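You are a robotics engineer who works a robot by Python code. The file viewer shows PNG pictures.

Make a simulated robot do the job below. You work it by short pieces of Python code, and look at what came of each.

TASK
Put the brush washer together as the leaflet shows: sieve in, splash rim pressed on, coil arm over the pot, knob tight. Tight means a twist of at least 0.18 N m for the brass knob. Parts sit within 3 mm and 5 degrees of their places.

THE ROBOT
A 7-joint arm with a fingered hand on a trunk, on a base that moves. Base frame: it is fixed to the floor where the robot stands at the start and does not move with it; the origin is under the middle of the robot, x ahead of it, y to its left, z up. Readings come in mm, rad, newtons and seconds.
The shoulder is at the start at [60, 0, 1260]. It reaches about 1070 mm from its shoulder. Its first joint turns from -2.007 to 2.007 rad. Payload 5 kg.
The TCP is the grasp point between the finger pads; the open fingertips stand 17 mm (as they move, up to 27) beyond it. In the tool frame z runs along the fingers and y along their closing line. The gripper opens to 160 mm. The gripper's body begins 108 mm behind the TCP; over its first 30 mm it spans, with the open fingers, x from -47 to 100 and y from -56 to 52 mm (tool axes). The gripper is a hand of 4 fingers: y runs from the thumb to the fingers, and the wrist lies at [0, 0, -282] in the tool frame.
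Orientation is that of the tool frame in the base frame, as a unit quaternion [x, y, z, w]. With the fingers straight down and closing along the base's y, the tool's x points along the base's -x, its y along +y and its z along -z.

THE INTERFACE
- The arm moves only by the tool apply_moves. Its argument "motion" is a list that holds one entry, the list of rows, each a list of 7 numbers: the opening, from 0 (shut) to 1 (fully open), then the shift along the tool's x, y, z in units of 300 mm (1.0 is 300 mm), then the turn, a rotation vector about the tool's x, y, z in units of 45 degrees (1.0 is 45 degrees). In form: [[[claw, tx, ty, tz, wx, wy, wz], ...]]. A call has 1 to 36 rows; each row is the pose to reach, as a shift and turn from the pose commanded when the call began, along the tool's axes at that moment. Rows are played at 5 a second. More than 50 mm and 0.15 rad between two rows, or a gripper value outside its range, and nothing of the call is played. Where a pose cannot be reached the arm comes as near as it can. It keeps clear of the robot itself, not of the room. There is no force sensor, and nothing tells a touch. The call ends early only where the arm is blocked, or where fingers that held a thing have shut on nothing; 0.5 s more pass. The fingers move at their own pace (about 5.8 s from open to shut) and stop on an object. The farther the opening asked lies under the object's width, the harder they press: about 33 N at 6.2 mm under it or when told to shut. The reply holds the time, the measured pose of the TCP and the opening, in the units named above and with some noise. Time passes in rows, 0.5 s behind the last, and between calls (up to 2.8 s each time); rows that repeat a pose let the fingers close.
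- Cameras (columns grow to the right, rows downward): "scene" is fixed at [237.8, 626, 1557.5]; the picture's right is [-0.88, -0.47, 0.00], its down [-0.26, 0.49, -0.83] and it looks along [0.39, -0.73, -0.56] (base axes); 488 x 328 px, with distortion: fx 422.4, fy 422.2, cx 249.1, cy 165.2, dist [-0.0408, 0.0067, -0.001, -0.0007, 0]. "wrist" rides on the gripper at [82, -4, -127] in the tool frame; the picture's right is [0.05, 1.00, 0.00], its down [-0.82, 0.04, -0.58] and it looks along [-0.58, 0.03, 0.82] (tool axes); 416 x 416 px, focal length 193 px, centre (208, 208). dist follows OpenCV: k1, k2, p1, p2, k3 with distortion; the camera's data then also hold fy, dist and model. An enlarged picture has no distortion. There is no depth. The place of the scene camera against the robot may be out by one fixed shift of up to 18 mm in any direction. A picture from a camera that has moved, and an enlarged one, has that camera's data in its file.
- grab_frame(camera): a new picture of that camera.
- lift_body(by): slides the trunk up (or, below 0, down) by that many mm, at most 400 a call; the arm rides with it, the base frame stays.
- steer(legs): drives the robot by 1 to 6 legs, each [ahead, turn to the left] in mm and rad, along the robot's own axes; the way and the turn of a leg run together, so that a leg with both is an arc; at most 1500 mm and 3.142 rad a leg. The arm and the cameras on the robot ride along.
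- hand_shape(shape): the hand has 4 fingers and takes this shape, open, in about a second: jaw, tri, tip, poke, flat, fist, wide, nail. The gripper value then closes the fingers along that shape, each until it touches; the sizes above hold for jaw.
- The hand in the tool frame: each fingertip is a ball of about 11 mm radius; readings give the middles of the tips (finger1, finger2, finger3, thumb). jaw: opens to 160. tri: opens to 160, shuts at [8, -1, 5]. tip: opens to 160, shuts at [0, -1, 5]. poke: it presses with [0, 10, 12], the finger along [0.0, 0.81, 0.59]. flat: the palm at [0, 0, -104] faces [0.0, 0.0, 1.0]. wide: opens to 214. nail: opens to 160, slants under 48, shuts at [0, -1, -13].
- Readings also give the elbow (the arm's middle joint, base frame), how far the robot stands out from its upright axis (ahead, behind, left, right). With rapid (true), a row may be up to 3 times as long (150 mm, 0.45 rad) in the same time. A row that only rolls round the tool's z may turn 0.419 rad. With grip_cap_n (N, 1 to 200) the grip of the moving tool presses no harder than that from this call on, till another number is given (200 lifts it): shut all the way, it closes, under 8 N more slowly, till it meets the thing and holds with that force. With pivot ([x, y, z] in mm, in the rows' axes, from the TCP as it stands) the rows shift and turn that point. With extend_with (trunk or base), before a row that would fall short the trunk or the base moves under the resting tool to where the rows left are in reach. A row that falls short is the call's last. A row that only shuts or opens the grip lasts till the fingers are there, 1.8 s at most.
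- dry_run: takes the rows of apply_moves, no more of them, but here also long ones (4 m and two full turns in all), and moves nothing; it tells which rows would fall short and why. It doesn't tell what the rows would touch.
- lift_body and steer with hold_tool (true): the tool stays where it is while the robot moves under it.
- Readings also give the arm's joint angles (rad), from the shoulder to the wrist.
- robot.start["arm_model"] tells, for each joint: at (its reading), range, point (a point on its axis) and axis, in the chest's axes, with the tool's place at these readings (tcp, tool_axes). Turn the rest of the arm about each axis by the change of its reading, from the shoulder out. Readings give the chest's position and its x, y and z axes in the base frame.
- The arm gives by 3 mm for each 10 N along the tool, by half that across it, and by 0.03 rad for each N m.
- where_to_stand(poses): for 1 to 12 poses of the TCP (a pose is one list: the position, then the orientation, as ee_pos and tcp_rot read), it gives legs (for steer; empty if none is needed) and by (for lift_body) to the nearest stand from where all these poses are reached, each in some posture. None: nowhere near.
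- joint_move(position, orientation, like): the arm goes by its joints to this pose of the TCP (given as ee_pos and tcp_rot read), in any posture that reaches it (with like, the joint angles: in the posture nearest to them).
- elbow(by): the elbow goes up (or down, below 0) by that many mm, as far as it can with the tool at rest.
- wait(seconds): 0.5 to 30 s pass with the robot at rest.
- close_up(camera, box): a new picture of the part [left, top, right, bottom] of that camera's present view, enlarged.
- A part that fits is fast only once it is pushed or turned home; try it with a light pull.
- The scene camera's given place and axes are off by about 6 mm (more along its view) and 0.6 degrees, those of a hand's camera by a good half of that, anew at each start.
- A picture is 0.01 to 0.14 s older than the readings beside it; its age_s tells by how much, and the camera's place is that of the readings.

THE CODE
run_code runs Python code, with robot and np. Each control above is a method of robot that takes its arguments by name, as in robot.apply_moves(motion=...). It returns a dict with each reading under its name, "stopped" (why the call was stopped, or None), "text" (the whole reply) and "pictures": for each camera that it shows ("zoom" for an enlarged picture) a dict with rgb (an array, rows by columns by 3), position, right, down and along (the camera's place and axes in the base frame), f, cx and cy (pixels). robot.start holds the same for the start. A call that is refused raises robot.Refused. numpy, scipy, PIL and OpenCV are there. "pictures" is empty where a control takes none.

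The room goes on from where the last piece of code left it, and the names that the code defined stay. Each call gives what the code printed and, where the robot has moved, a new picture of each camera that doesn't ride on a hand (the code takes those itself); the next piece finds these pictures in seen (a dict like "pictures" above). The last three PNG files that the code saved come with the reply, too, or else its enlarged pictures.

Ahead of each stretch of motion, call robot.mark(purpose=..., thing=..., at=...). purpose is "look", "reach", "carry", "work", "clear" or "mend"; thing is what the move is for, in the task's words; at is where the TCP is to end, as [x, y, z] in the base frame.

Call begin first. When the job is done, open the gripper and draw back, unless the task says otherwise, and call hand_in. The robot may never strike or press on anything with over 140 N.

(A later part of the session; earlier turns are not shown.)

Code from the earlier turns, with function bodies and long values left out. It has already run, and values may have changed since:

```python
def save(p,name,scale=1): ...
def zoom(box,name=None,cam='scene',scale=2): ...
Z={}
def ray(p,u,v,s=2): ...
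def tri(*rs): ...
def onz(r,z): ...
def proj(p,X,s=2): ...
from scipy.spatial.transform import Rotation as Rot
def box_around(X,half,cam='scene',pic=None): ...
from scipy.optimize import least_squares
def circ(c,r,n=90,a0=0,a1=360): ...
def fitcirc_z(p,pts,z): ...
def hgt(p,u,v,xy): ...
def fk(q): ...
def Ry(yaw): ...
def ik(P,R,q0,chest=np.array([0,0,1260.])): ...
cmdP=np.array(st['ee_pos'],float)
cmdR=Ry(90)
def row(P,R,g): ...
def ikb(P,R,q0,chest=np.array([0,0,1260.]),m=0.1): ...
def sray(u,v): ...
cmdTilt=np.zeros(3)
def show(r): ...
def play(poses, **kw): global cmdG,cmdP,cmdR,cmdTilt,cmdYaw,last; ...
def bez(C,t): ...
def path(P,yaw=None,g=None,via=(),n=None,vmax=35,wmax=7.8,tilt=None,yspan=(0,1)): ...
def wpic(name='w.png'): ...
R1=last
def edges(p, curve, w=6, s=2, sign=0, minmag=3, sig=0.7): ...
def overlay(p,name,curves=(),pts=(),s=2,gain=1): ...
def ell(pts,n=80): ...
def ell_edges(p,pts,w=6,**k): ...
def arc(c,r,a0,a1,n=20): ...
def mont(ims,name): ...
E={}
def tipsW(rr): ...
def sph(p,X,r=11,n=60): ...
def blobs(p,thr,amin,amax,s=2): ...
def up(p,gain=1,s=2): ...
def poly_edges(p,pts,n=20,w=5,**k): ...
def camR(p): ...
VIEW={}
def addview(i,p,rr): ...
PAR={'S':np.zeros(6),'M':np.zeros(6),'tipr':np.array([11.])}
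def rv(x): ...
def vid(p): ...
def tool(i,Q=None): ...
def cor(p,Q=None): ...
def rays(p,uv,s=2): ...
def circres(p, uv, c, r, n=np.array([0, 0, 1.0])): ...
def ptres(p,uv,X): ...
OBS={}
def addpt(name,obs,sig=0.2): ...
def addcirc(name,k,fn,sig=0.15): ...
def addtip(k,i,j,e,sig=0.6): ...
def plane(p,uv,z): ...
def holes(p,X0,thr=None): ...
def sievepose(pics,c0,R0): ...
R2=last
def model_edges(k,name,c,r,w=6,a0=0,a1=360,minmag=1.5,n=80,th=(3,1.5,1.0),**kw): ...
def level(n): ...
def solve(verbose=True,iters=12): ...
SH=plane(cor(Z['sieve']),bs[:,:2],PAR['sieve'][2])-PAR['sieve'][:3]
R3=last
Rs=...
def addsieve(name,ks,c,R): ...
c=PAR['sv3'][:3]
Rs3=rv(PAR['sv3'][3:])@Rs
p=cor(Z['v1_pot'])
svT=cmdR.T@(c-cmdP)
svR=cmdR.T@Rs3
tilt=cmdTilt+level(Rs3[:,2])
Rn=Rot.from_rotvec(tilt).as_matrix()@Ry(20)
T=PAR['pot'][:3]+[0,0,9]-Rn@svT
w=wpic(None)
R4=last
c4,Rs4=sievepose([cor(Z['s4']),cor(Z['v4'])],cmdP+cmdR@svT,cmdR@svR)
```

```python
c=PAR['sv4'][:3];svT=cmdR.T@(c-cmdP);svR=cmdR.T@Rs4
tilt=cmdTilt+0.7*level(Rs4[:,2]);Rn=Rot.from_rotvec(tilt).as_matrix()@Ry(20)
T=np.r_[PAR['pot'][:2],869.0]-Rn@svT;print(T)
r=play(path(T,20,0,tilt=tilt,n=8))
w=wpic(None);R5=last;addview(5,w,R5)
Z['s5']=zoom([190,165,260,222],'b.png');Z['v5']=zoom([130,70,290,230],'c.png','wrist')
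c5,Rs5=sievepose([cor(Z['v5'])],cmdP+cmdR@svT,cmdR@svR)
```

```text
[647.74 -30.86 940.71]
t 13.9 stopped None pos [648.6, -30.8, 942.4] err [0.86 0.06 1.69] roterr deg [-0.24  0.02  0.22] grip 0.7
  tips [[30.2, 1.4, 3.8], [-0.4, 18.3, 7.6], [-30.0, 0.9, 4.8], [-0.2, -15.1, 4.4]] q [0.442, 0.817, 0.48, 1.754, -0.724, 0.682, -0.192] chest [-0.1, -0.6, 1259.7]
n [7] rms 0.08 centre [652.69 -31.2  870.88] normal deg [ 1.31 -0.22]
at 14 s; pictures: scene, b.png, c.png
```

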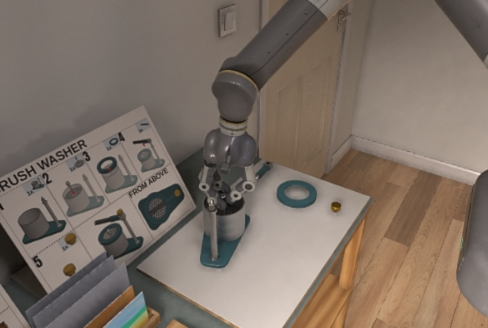

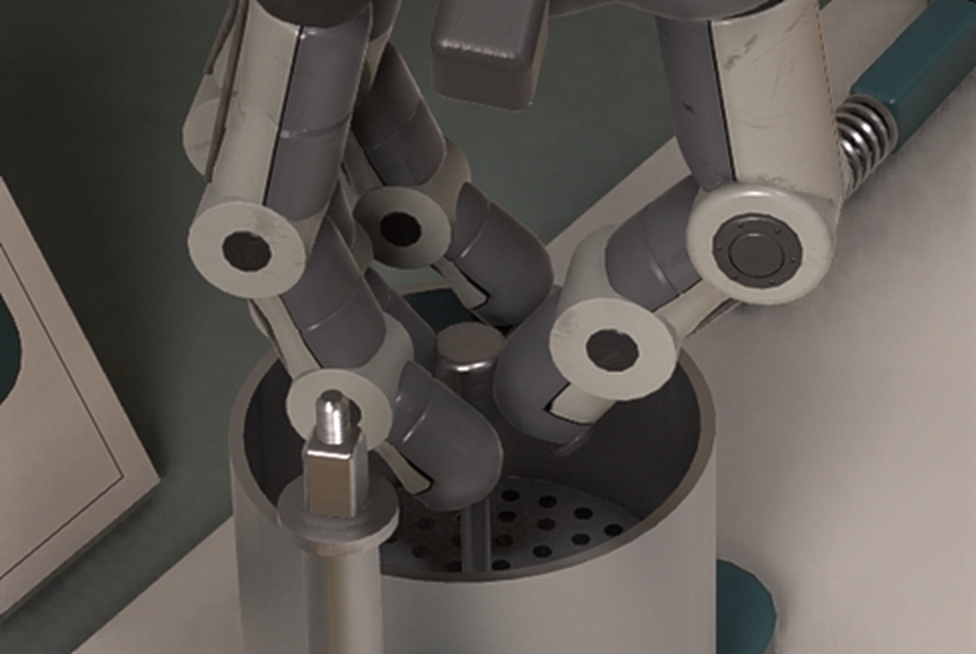

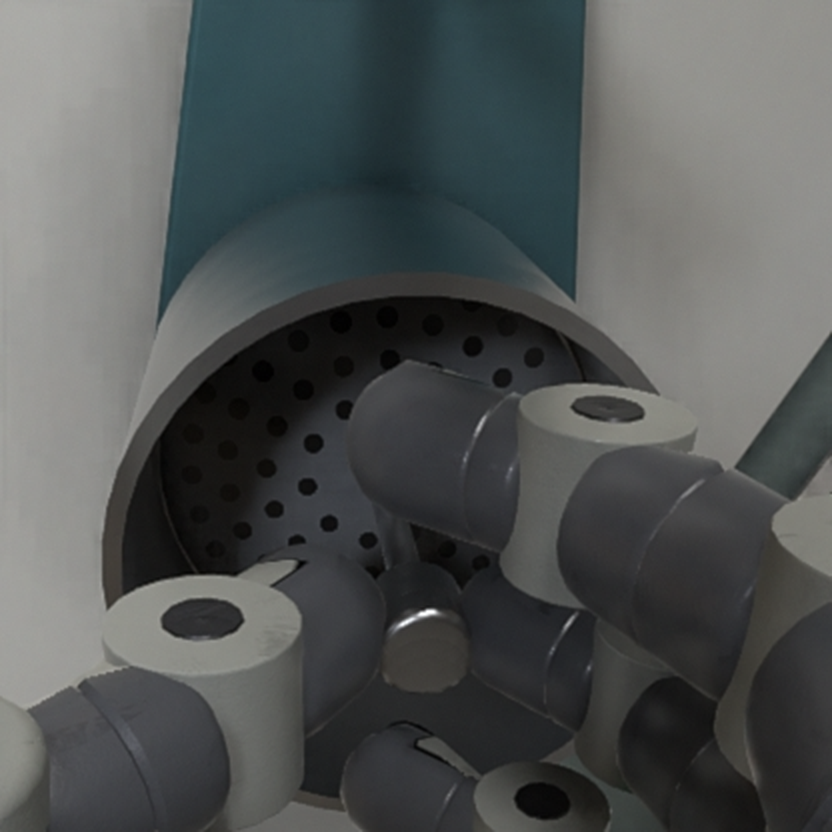

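```python
robot.mark(purpose='clear',thing='sieve',at=[648,-35,975])
ps=[(cmdP,20,34/160,cmdTilt)]+path([648,-36,975],20,50/160,via=[[647,-31,965]],n=3,tilt=cmdTilt*0.7)
r=play(ps)
robot.mark(purpose='reach',thing='splash rim',at=[551,-247.5,849])
tl=Ry(-90)[:,0]*np.radians(-0.9)
print((Rot.from_rotvec(tl).as_matrix()@Ry(-90))@np.array([[0,66,6],[0,-66,4]]).T)
r=play(path([551,-248,885],-90,132/160,via=[[610,-130,1000],[551,-248,950]],n=19,tilt=tl))
w=wpic('a.png');R6=last;addview(6,w,R6)
Z['s6']=zoom([250,150,345,222],'b.png');Z['s6_pot']=zoom([199,184,251,219],'c.png')
```

```text
t 16.1 stopped None pos [649.9, -35.0, 975.2] err [1.9 1.  0.2] roterr deg [-0.16 -0.06  0.13] grip 49.1
  tips [[29.4, 36.1, 6.0], [0.2, 34.5, 6.9], [-29.6, 35.1, 5.9], [-0.5, -37.2, 4.1]] q [0.454, 0.773, 0.504, 1.724, -0.709, 0.805, -0.269] chest [0.2, -0.7, 1259.6]
[[  0.    -0.  ]
 [-66.09  65.93]
 [ -4.96  -5.04]]
t 20.4 stopped None pos [551.3, -247.3, 885.5] err [0.3 0.7 0.5] roterr deg [-0.02  0.11 -0.  ] grip 131.1
  tips [[30.4, 76.6, 6.3], [0.0, 75.7, 6.4], [-30.7, 75.9, 6.0], [0.2, -78.2, 4.2]] q [0.496, 0.846, 0.045, 1.766, -0.253, 0.607, 1.033] chest [-0.0, -0.6, 1259.7]
at 20 s; pictures: scene, a.png, b.png, c.png
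```

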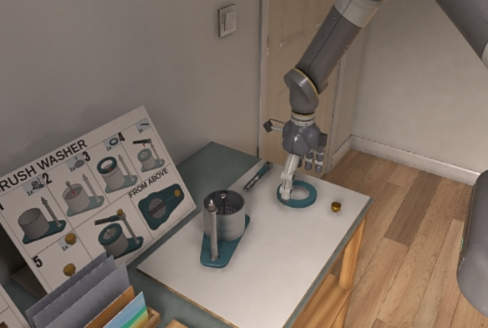

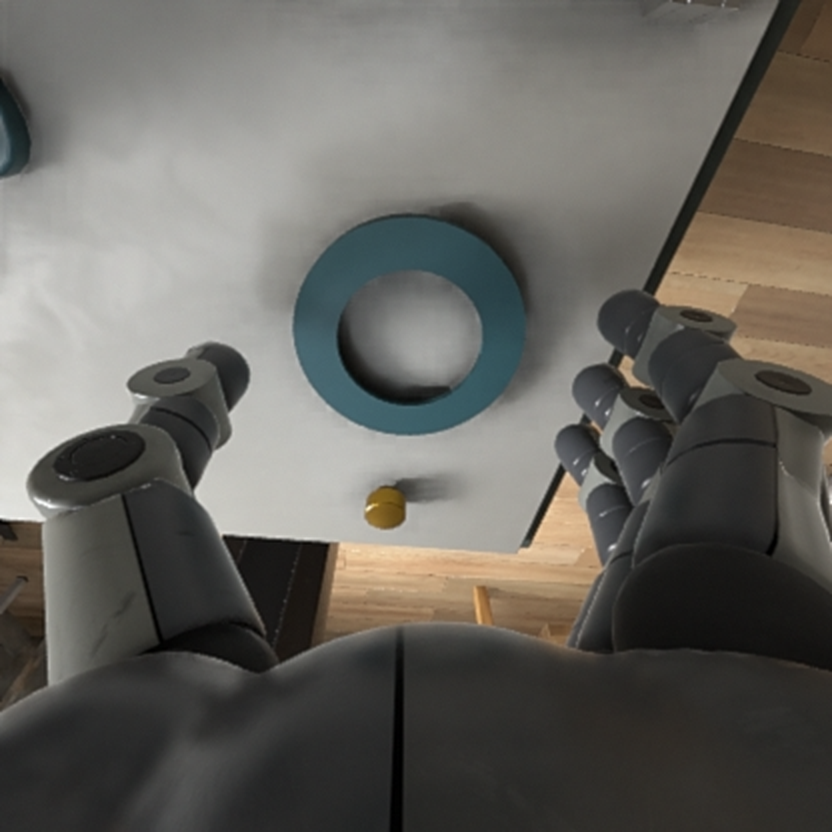

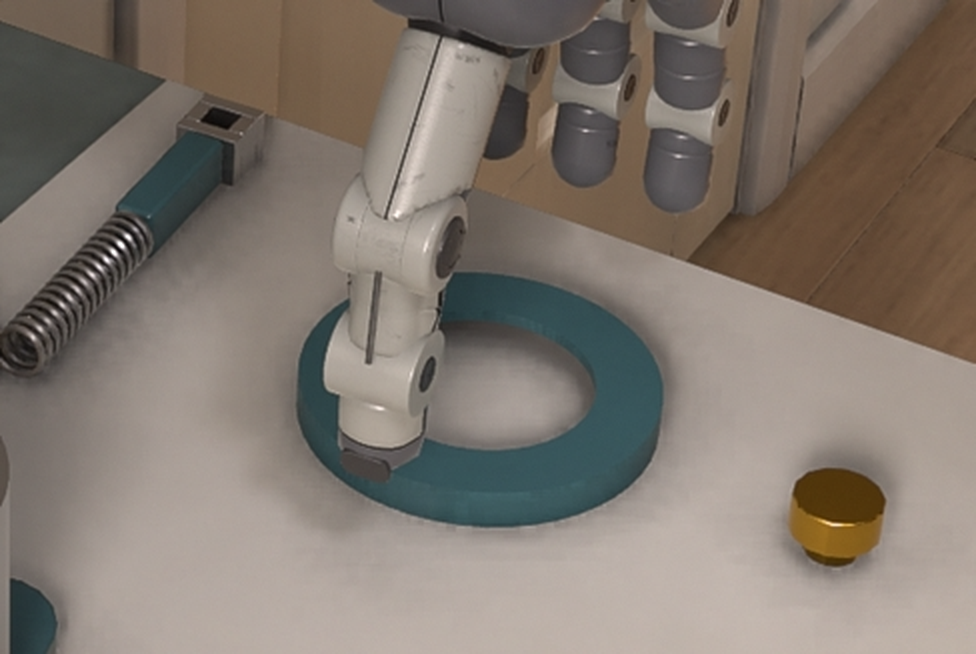

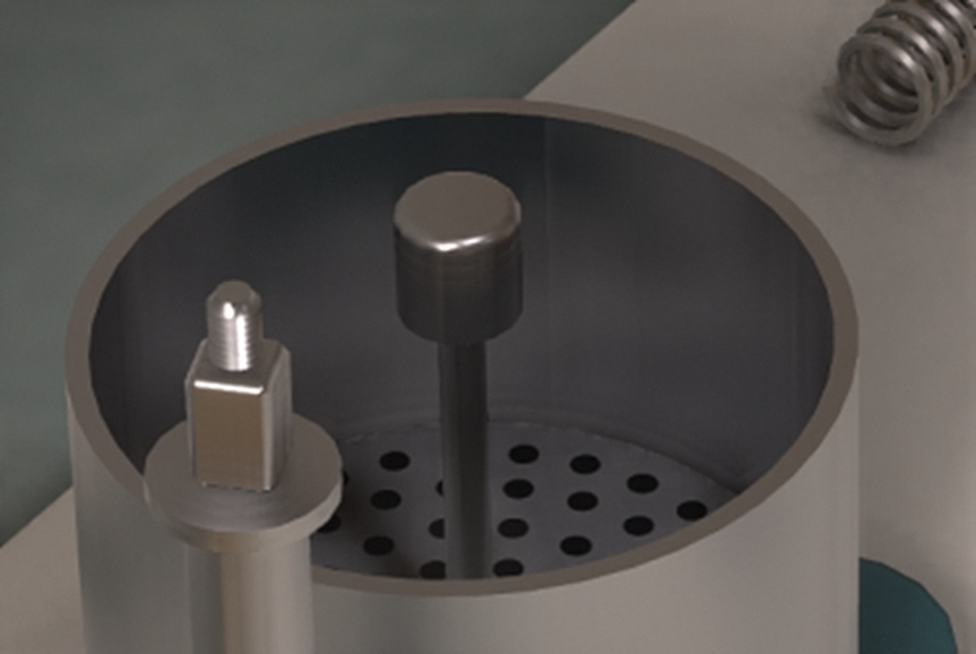

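```python
print('handle top',hgt(cor(Z['s6_pot']),457,208,PAR['pot']))
Z['v6_rim']=zoom([135,92,275,232],None,'wrist');Z['v6_knob']=zoom([168,230,218,280],None,'wrist');Z['v6_bc']=zoom([235,245,285,295],None,'wrist')
Z['v6_t']=zoom([60,150,150,240],None,'wrist');Z['v6_f']=zoom([265,135,380,250],None,'wrist')
model_edges('v6_rim','rimo',PAR['rim'][:3],PAR['rim'][3],10,40,320);model_edges('v6_rim','rimi',PAR['rim'][:3],PAR['rim'][4],10,-60,60)
for k in ('v6_rim',):
    addcirc('rimo',k,lambda Q:(Q['rim'][:3],Q['rim'][3]));addcirc('rimi',k,lambda Q:(Q['rim'][:3],Q['rim'][4]))
solve()
t,R=tool(6);print(t-cmdP)
TW=[t+R@np.array(X) for X in R6['fingertips']]
mont([overlay(Z[k],'t.png',[sph(cor(Z[k]),X) for X in TW],gain=1.5) for k in ('v6_t','v6_f')],'a.png')
mont([overlay(Z['v6_knob'],'t.png',pts=[proj(cor(Z['v6_knob']),PAR['knobtop'])]),overlay(Z['v6_bc'],'t.png',pts=[proj(cor(Z['v6_bc']),PAR['bc2'])])],'b.png')
import os;os.remove('t.png')
overlay(Z['s6'],'c.png',[sph(cor(Z['s6']),X) for X in TW]+[proj(cor(Z['s6']),circ(PAR['rim'][:3]-[0,0,13],55))])
```

```text
handle top [652.52 -31.17 941.35]
v6_rim rimo 80 [ 552.14 -247.32   55.14]
v6_rim rimi 80 [ 551.74 -247.36   35.27]
iters 3 last step 0.017 chi2 284.7
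S [ -2.63   4.48 -11.63  -0.34   0.22   0.35] +- [1.37 1.09 1.23 0.05 0.05 0.08]
M [-4.18 -0.46 -1.86 -0.14  0.02 -0.05] +- [0.43 0.29 0.61 0.06 0.06 0.08]
tipr [10.98] +- [0.18]
v0 [-0.18  0.32 -0.52  0.04  0.04 -0.01] +- [0.38 0.37 0.38 0.07 0.06 0.07]
v1 [-0.9  -0.05 -0.02 -0.09  0.14  0.02] +- [0.24 0.26 0.26 0.06 0.06 0.06]
rim [ 551.12 -247.27  843.86   54.93   34.87] +- [0.27 0.28 0.6  0.07 0.05]
sieve [469.86 -83.34 834.56  45.17 905.52] +- [0.3  0.37 0.62 0.08 0.78]
knobtop [ 435.45 -236.57  850.59] +- [0.34 0.38 0.65]
hole [ 679.81 -331.52  848.48] +- [0.47 0.46 0.7 ]
bc1 [ 717.32 -368.13  831.11] +- [0.72 0.63 0.84]
bc2 [ 371.02 -339.41  830.75] +- [0.67 0.73 1.13]
pot [652.6  -31.34 920.74  46.91] +- [0.32 0.42 0.64 0.07]
v2 [ 0.19 -0.48  0.73 -0.05 -0.01  0.02] +- [0.29 0.3  0.32 0.07 0.07 0.07]
v3 [-0.65 -0.22  0.15  0.05 -0.04 -0.04] +- [0.27 0.27 0.29 0.06 0.07 0.06]
post [ 621.85   64.08  980.94   10.97 1005.96] +- [0.4  0.45 0.65 0.05 0.68]
poto [50.01] +- [0.08]
sv3 [647.51 -32.9  936.87   0.12   0.06  -0.04] +- [0.31 0.44 0.66 0.24 0.22 0.15]
v4 [ 0.34  1.36 -0.38  0.03  0.01  0.02] +- [0.28 0.29 0.32 0.08 0.08 0.08]
sv4 [653.2  -31.09 929.94   0.    -0.03   0.04] +- [0.32 0.46 0.67 0.25 0.23 0.16]
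v5 [-0.18  0.04  0.07  0.01  0.03 -0.  ] +- [0.41 0.41 0.41 0.08 0.08 0.08]
v6 [-0.94  0.19 -0.25  0.01  0.05  0.03] +- [0.4  0.33 0.28 0.08 0.08 0.08]
{'hole/v1_rim': 0.27, 'bc2/p3': 0.78, 'bc2/w1': 0.89, '_c2/h1': 0.41, '_c2/v1_c1': 0.35, 'tip0/v1_tips': 0.29, 'tip2/v1_tips': 0.3, 'tip3/v1_tips': 0.62, 'tip0/h1': 0.27, 'tip1/h1': 0.38, 'tip3/h1': 0.38, 'poti/v1_pot': 0.61}
[ 1.37 -1.44  0.24]
at 20 s; pictures: a.png, b.png, c.png
```

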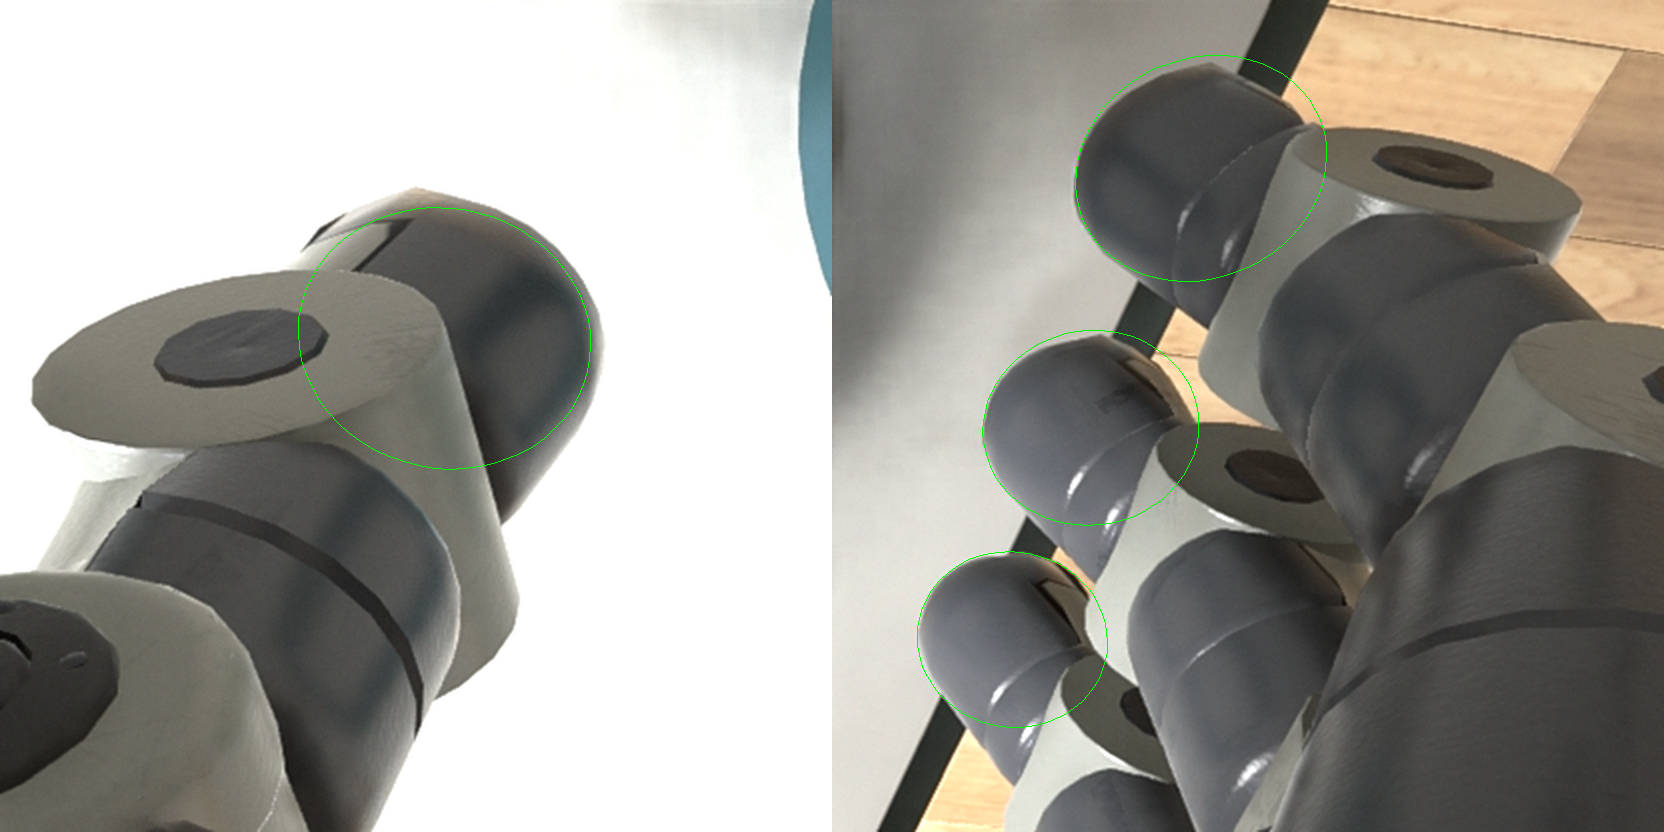

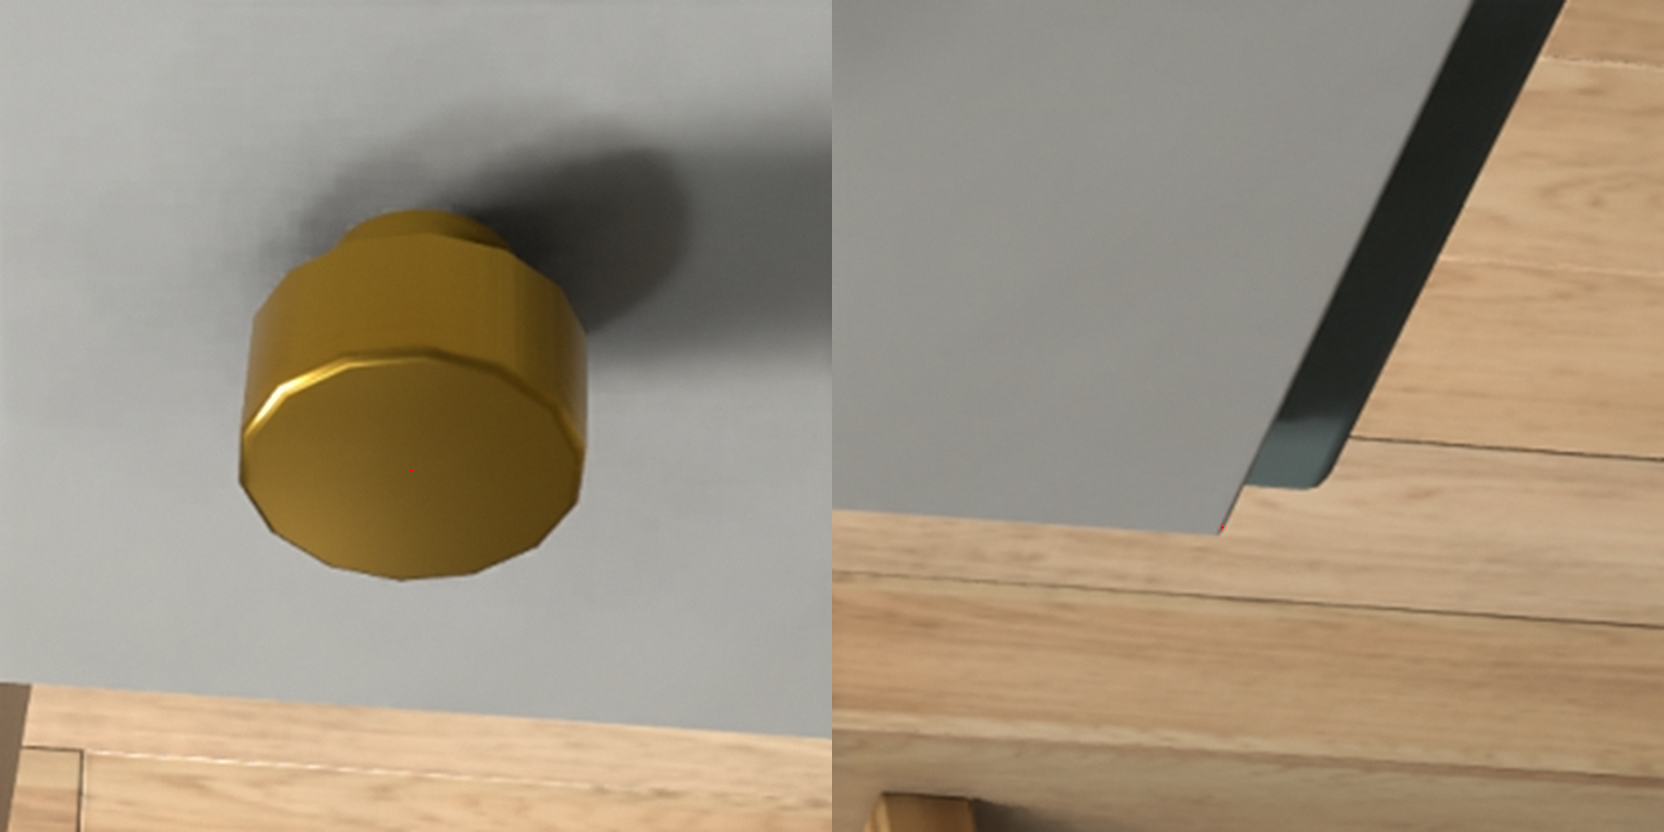

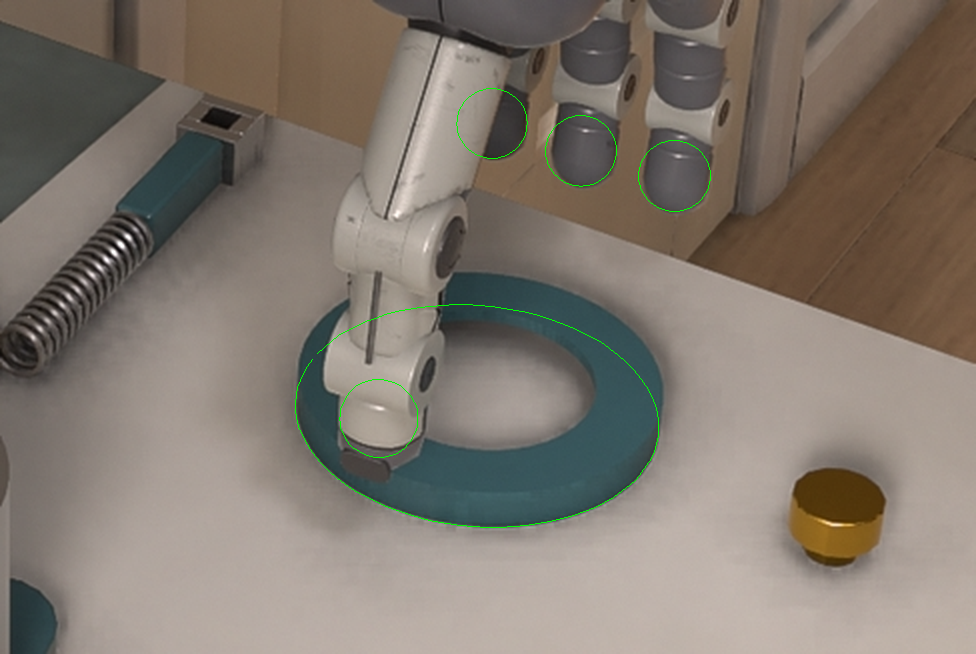

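```python
off=tool(6)[0]-cmdP
G=np.r_[PAR['rim'][:2],848.0]-off*[0.8,0.7,1]
r=play(path(G,-90,124/160,n=5,tilt=[0,0,0])+[(G,-90,0.0,np.zeros(3))],grip_cap_n=12)
w=wpic('a.png');R7=last;addview(7,w,R7)
Z['s7']=zoom([250,150,345,222],'b.png')
```

```text
t 24.4 stopped None pos [551.0, -247.9, 849.2] err [ 0.97 -1.63  1.44] roterr deg [-0.46 -0.   -0.  ] grip 92.6
  tips [[30.0, 52.3, 6.4], [0.5, 60.4, 5.8], [-30.2, 53.2, 6.1], [0.4, -64.6, 3.7]] q [0.497, 0.922, 0.044, 1.74, -0.234, 0.553, 1.042] chest [-0.2, -0.7, 1259.7]
at 24 s; pictures: scene, a.png, b.png
```

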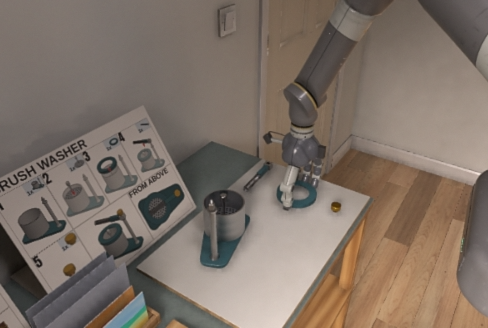

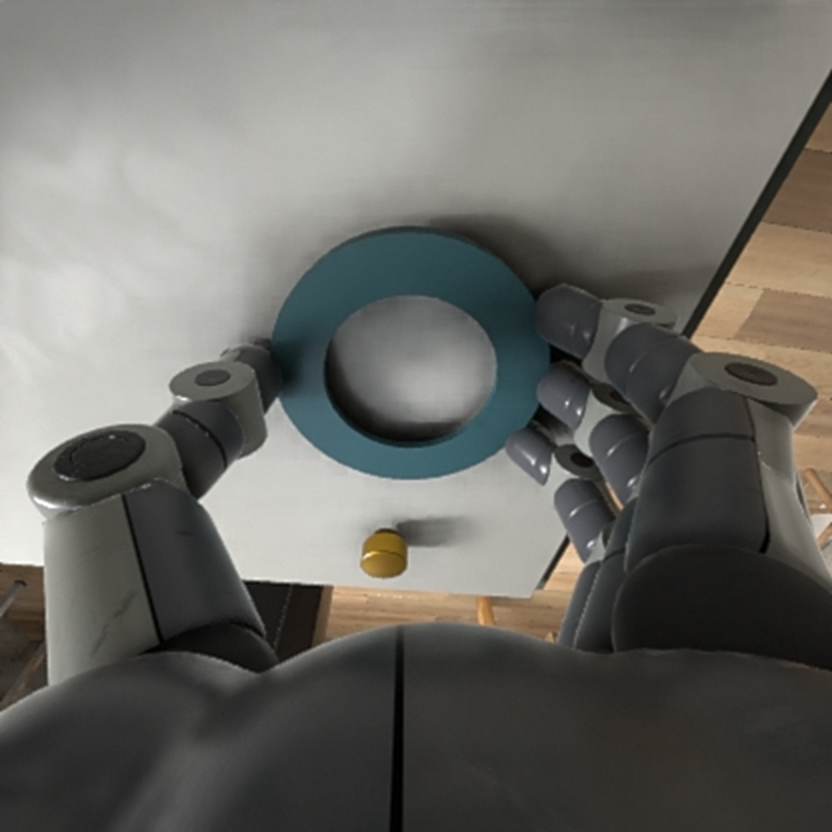

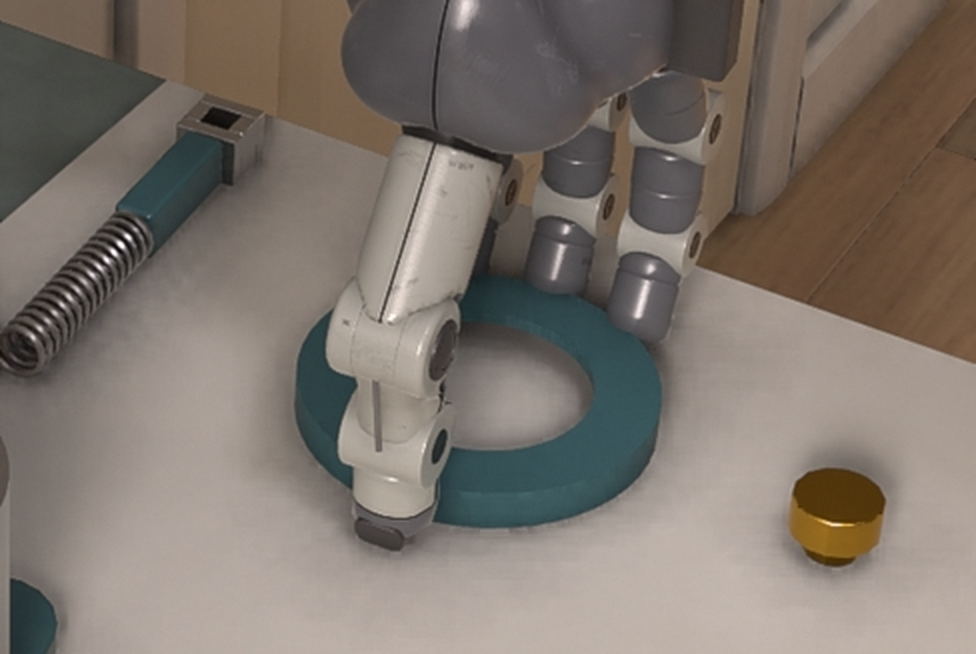

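```python
robot.mark(purpose='carry',thing='splash rim',at=[652.6,-31.3,932])
r=play(path(cmdP+[0,0,35],n=5))
w=wpic('a.png');R8=last;addview(8,w,R8)
Z['s8']=zoom([250,140,345,212],'b.png');Z['v8']=zoom([125,95,285,255],'c.png','wrist')
```

```text
t 25.7 stopped None pos [550.6, -245.5, 883.5] err [0.57 0.77 0.74] roterr deg [-0.11  0.11 -0.  ] grip 92.4
  tips [[30.0, 52.3, 6.4], [0.5, 60.4, 5.8], [-29.6, 51.9, 6.0], [0.4, -64.6, 3.7]] q [0.506, 0.852, 0.052, 1.765, -0.236, 0.613, 1.011] chest [0.1, -0.8, 1259.7]
at 26 s; pictures: scene, a.png, b.png, c.png
```

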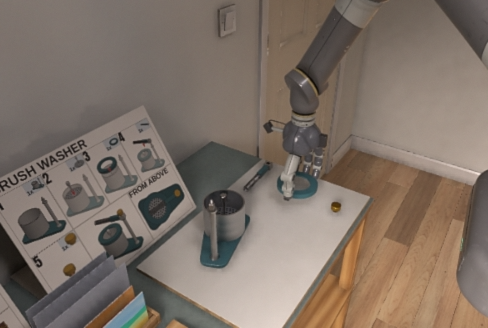

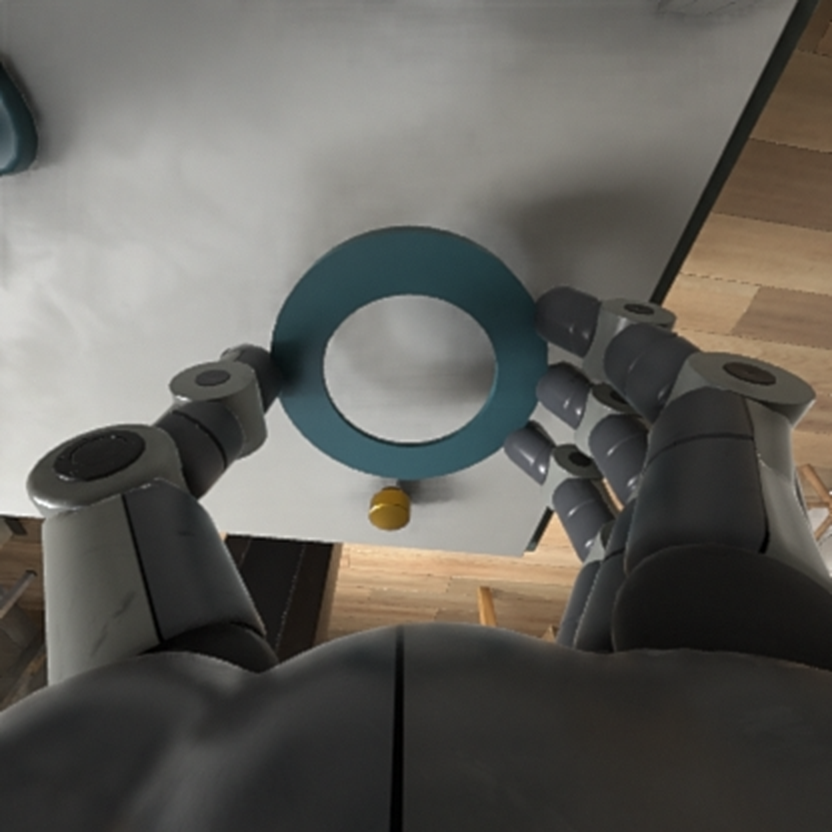

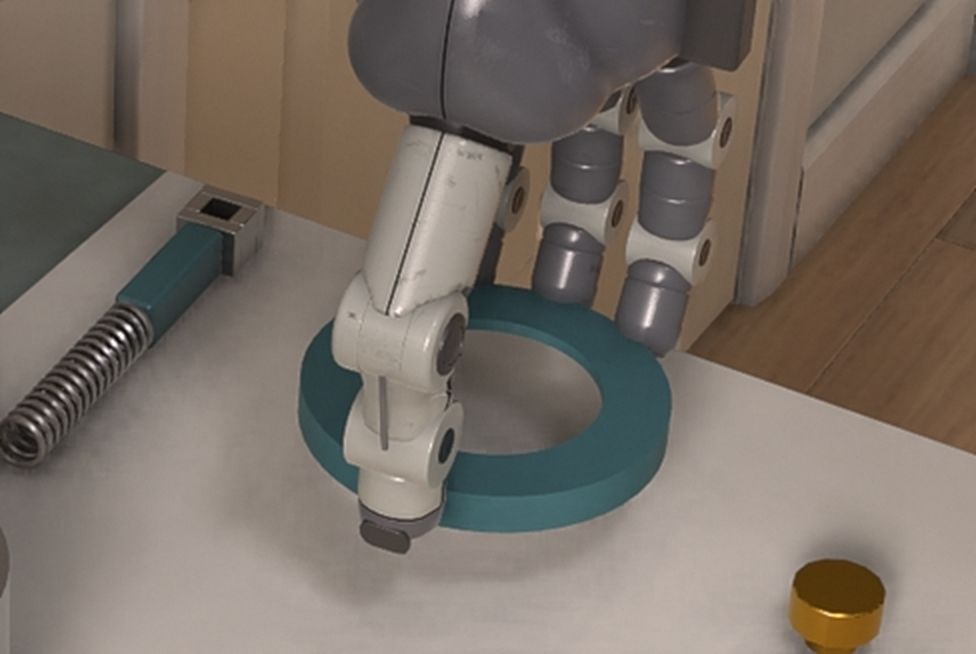

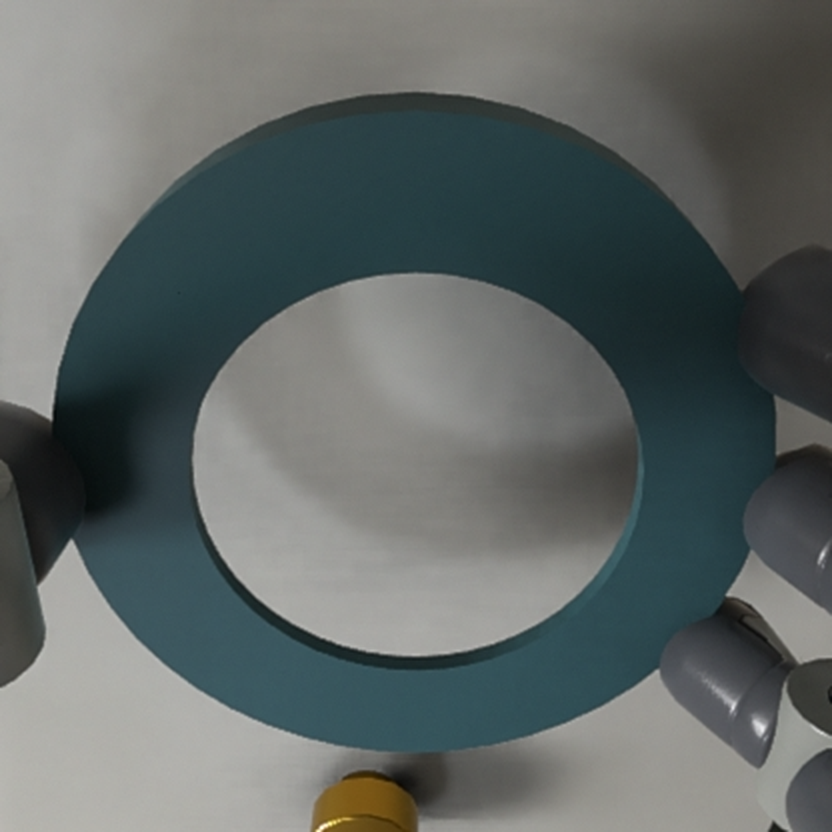

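```python
def nrm(a): 
    n=np.array([np.radians(a[0]),np.radians(a[1]),1.]);return n/np.linalg.norm(n)
def rimpose(ks,c0):
    def f(x):
        n=nrm(x[3:]);o=[]
        for k in ks:
            p=cor(Z[k])
            for nm,r,h in (('rimo',PAR['rim'][3],0),('rimi',PAR['rim'][4],0),('rimb',PAR['rim'][3],-13)):
                if (k,nm) in E: o.append(circres(p,E[k,nm],x[:3]+h*n,r,n))
        return np.concatenate(o)
    s=least_squares(f,np.r_[c0,0,0]);s=least_squares(f,s.x,loss='soft_l1',f_scale=.15);print(ks,s.x,np.sqrt((s.fun**2).mean()).round(2));return s.x
E['v8','rimo']=ell_edges(Z['v8'],[(53,420),(140,222),(415,110),(690,222),(776,430),(620,690),(415,751),(180,680)],5,minmag=1)
E['v8','rimi']=ell_edges(Z['v8'],[(192,460),(260,325),(415,272),(570,325),(643,470),(570,620),(415,670),(260,617)],5,minmag=1)
x=rimpose(['v8'],cmdP-[0,0,5])
t,R=tool(8);rimT=R.T@(x[:3]-t);rimN=R.T@nrm(x[3:]);print(rimT,np.degrees(rimN),t-cmdP)
T=PAR['pot'][:3]+[0,0,13+7]-Ry(-162)@rimT-[0.8,0,0.5]
ps=path(T,-162,0,via=[cmdP+[5,10,100],[630,-80,1000],[T[0],T[1],1010]],n=16)
for p in ps: print(p[0],round(p[1]),round(np.linalg.norm(p[0][:2]-T[:2])),round(p[0][2]-18-941.4))
```

```text
['v8'] [ 551.67 -243.09  877.31   -0.17   -1.  ] 0.06
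[-0.35 -2.37  5.84] [ -0.21   1.04 -57.29] [1.99 0.81 0.39]
[ 550.22 -245.89  885.96] -91 236 -73
[ 551.12 -244.04  895.39] -93 233 -64
[ 553.73 -238.65  910.3 ] -97 227 -49
[ 559.32 -227.03  928.72] -102 215 -31
[ 567.55 -209.8   945.93] -108 195 -13
[ 576.92 -190.11  959.62] -114 174 0
[ 586.9  -169.01  970.48] -120 150 11
[ 597.25 -147.03  979.  ] -126 126 20
[ 607.82 -124.44  985.41] -132 101 26
[ 618.52 -101.39  989.58] -138 76 30
[629.26 -78.04 990.81] -144 50 31
[639.73 -54.96 986.77] -150 25 27
[647.02 -38.53 973.83] -155 7 14
[649.27 -33.31 958.9 ] -159 1 0
[649.64 -32.45 949.29] -161 0 -10
[649.66 -32.4  946.08] -162 0 -13
at 26 s; pictures: none, as the robot has not moved
```

```python
tilt=level(Ry(-162)@rimN)
ps=path(T,-162,0,via=[cmdP+[5,10,95],[630,-80,995],[T[0],T[1],1000]],n=16,tilt=tilt)
r=play(ps)
w=wpic('a.png');R9=last;addview(9,w,R9)
Z['s9']=zoom([188,172,262,226],'b.png');Z['v9']=zoom([125,95,285,255],'c.png','wrist')
```

```text
t 29.2 stopped None pos [650.3, -32.3, 946.1] err [0.64 0.1  0.02] roterr deg [-0.02 -0.09  0.23] grip 92.4
  tips [[30.0, 52.3, 6.4], [0.5, 60.4, 5.8], [-29.6, 51.9, 6.0], [0.4, -64.6, 3.7]] q [-0.119, 0.826, -0.236, 1.613, 0.019, 0.874, 2.365] chest [0.2, -0.7, 1259.6]
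at 29 s; pictures: scene, a.png, b.png, c.png
```

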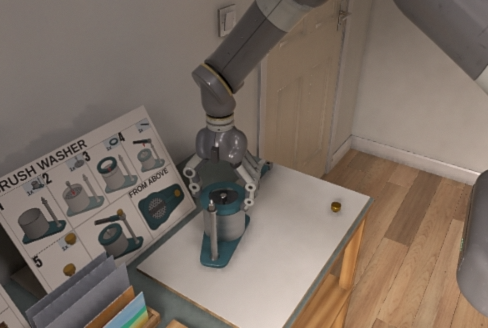

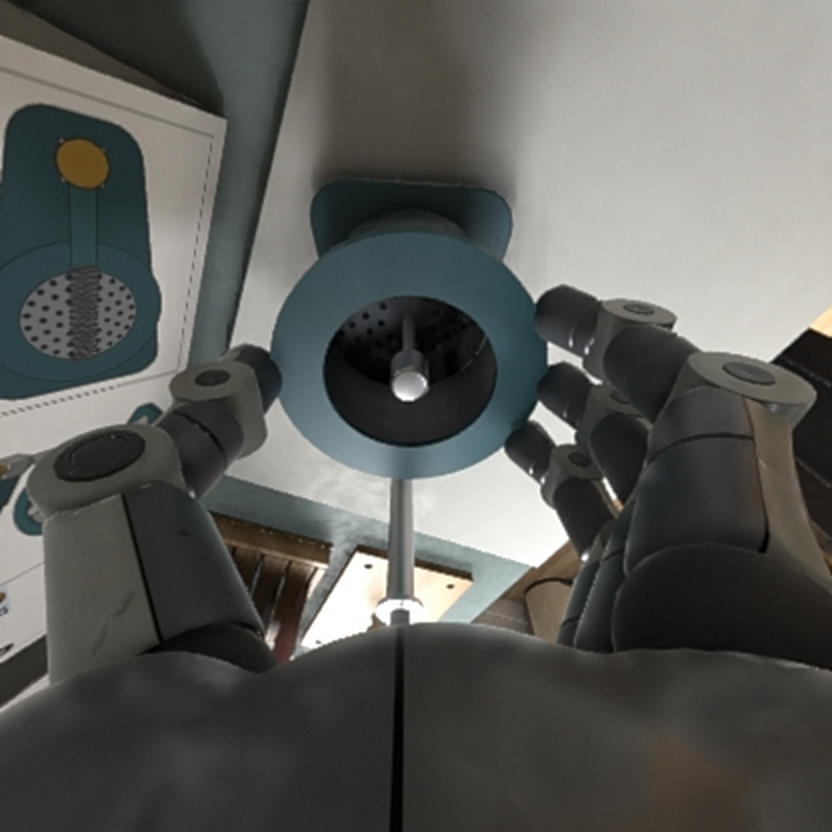

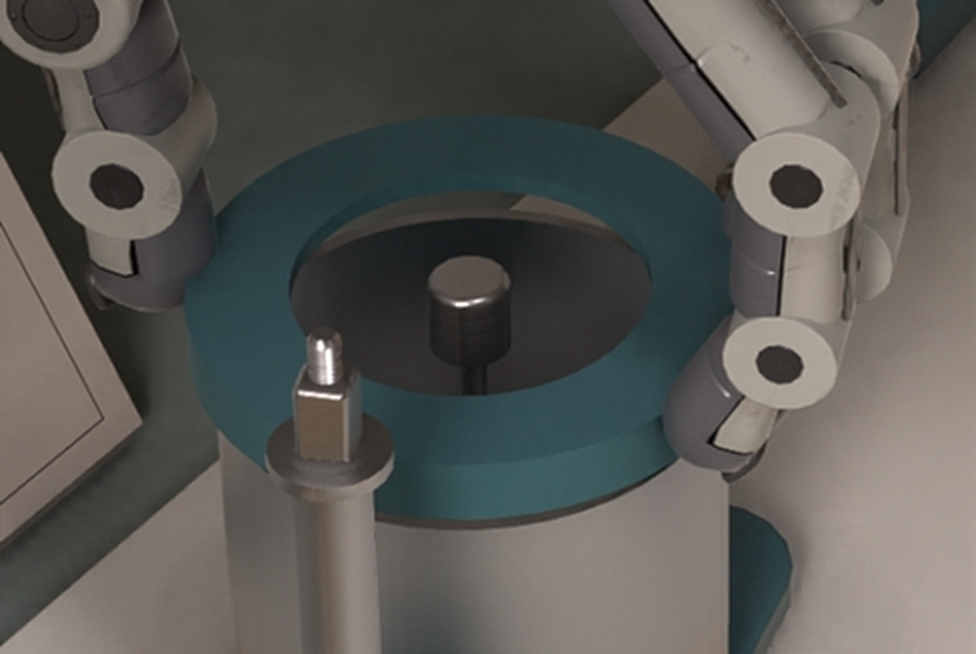

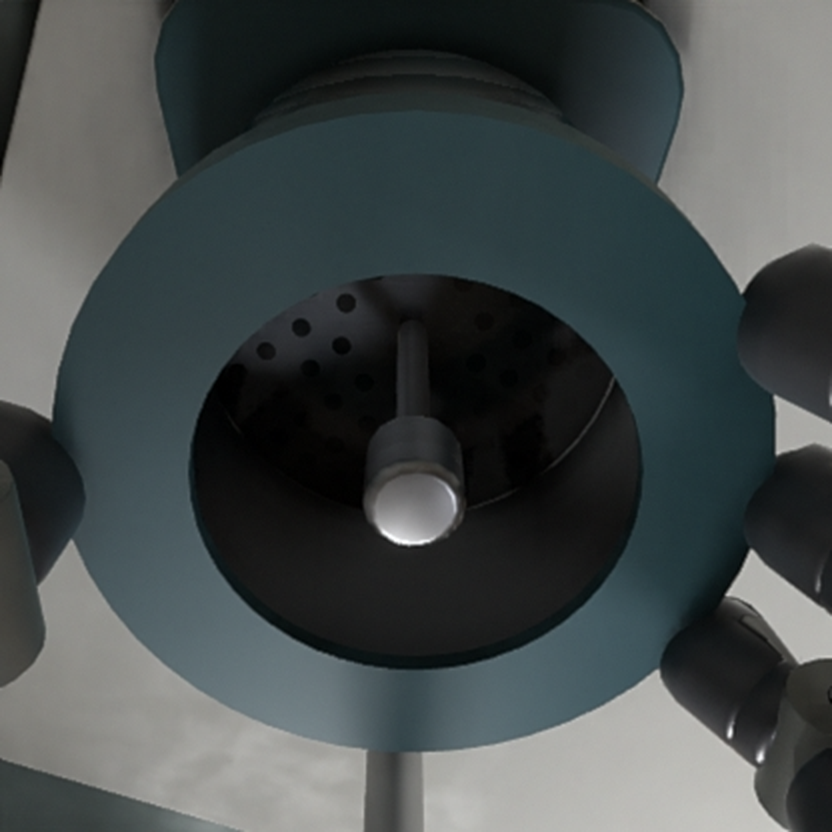

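```python
E['v9','rimo']=ell_edges(Z['v9'],[(53,420),(140,222),(415,110),(690,222),(776,430),(620,690),(415,751),(180,680)],5,minmag=1)
E['v9','rimi']=ell_edges(Z['v9'],[(190,460),(260,325),(415,273),(570,325),(643,470),(570,620),(415,669),(260,617)],5,minmag=1)
E['s9','rimo']=np.r_[poly_edges(Z['s9'],[(222,213),(290,160),(380,125),(480,115),(580,124),(660,158),(720,200)],30,minmag=1),poly_edges(Z['s9'],[(405,461),(480,465),(560,454),(630,428)],14,minmag=.7)]
E['s9','rimi']=np.r_[poly_edges(Z['s9'],[(370,379),(420,392),(500,394),(570,375),(625,341),(651,290)],25,minmag=1),poly_edges(Z['s9'],[(289,285),(292,312),(302,333)],6,minmag=1)]
E['s9','rimb']=poly_edges(Z['s9'],[(385,511),(470,520),(550,512),(620,488),(670,460)],20,4,minmag=1)
x=rimpose(['s9'],cmdP-[0,0,5]);rimpose(['v9'],cmdP-[0,0,5])
addpt('htop',{'s9':(469,279),'s6_pot':(457,208),'v9':(415,509)},0.2)
def addrim(name,ks,x):
    PAR[name]=np.array(x)
    for k in ks:
        for nm,j,h in (('rimo',3,0),('rimi',4,0),('rimb',3,-13)):
            if (k,nm) in E: addcirc(nm,k,lambda Q,j=j,h=h:(Q[name][:3]+h*nrm(Q[name][3:]),Q['rim'][j],nrm(Q[name][3:])))
addrim('rim9',['s9','v9'],x)
solve(['S','M','pot','post','v9','rim9','htop'])
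print(tool(9)[0]-cmdP)
x=PAR['rim9']
overlay(Z['s9'],'a.png',[proj(cor(Z['s9']),circ(x[:3],r)) for r in PAR['rim'][3:]]+[proj(cor(Z['s9']),circ(PAR['pot'][:3],50))],[E['s9',k] for k in ('rimo','rimi','rimb')],gain=1.5)
```

```text
['s9'] [651.8  -30.66 941.6    0.09  -0.03] 0.06
['v9'] [654.6  -30.99 939.77   0.02  -0.02] 0.05
iters 4 last step 0.008 chi2 314.7
S [ -2.57   5.46 -11.23  -0.35   0.22   0.34] +- [1.25 0.94 1.16 0.05 0.05 0.08]
M [-3.78 -0.28 -2.27 -0.14  0.   -0.04] +- [0.34 0.26 0.55 0.06 0.06 0.08]
pot [652.81 -30.92 921.01  46.94] +- [0.27 0.33 0.62 0.07]
post [ 622.04   64.57  981.23   10.98 1006.25] +- [0.34 0.35 0.63 0.05 0.66]
v9 [-1.61 -0.39  0.34 -0.02 -0.04 -0.01] +- [0.35 0.36 0.35 0.08 0.08 0.08]
htop [652.73 -30.6  941.93] +- [0.33 0.37 0.58]
rim9 [652.96 -31.74 940.48   0.01   0.07] +- [0.3  0.33 0.56 0.11 0.1 ]
{'hole/v1_rim': 0.26, 'bc2/p3': 0.81, 'bc2/w1': 0.93, '_c2/h1': 0.41, '_c2/v1_c1': 0.35, 'tip0/v1_tips': 0.39, 'tip1/v1_tips': 0.34, 'tip2/v1_tips': 0.29, 'tip3/v1_tips': 0.75, 'tip0/h1': 0.29, 'tip1/h1': 0.37, 'tip3/h1': 0.4, 'poti/v1_pot': 0.6}
[ 1.31 -0.13  0.03]
at 29 s; pictures: a.png
```

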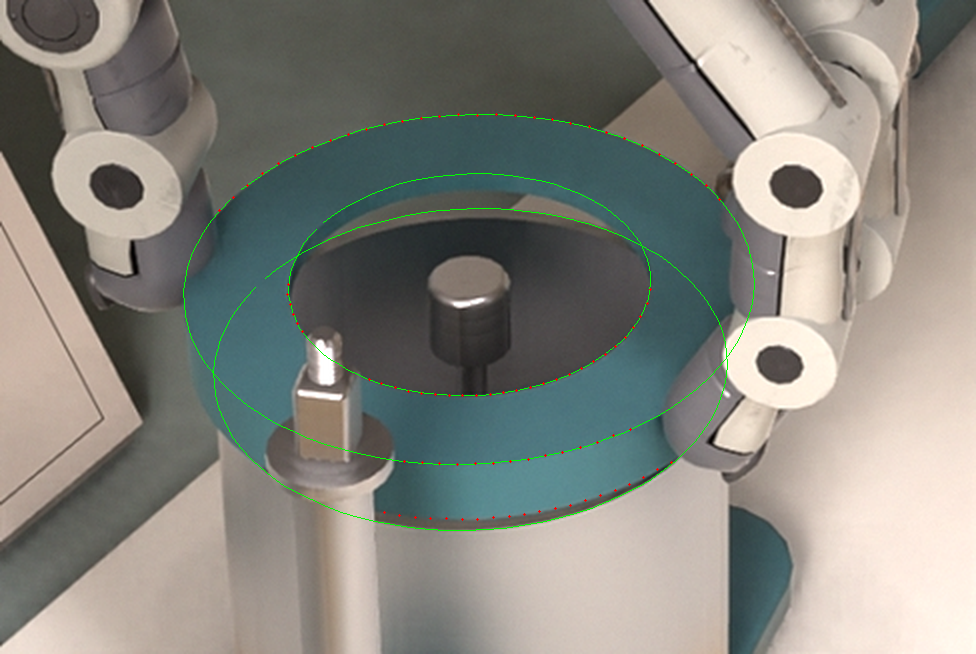

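```python
d=PAR['pot'][:2]-PAR['rim9'][:2]
T=cmdP+np.r_[d,-15.5]
r=play(path(T,via=[cmdP+np.r_[d,-2],cmdP+np.r_[d,-4]],n=6))
def rimcheck(i):
    w=wpic(None);addview(i,w,last)
    s='s%d'%i;v='v%d'%i
    Z[s]=zoom([188,172,262,226],'b.png');Z[v]=zoom([125,95,285,255],'c.png','wrist')
rimcheck(10)
overlay(Z['s10'],'a.png',[proj(cor(Z['s10']),circ(np.r_[PAR['pot'][:2],925],r)) for r in PAR['rim'][3:]]+[proj(cor(Z['s10']),circ(np.r_[PAR['pot'][:2],912],55))],gain=1.5)
```

```text
t 30.7 stopped None pos [649.3, -31.6, 932.0] err [-0.21 -0.02  1.42] roterr deg [ 0.06 -0.16 -0.27] grip 92.4
  tips [[30.0, 52.3, 6.4], [0.5, 60.4, 5.8], [-29.6, 51.9, 6.0], [0.4, -64.6, 3.7]] q [-0.117, 0.85, -0.232, 1.613, 0.038, 0.846, 2.374] chest [-0.1, -0.6, 1259.7]
at 31 s; pictures: scene, b.png, c.png, a.png
```

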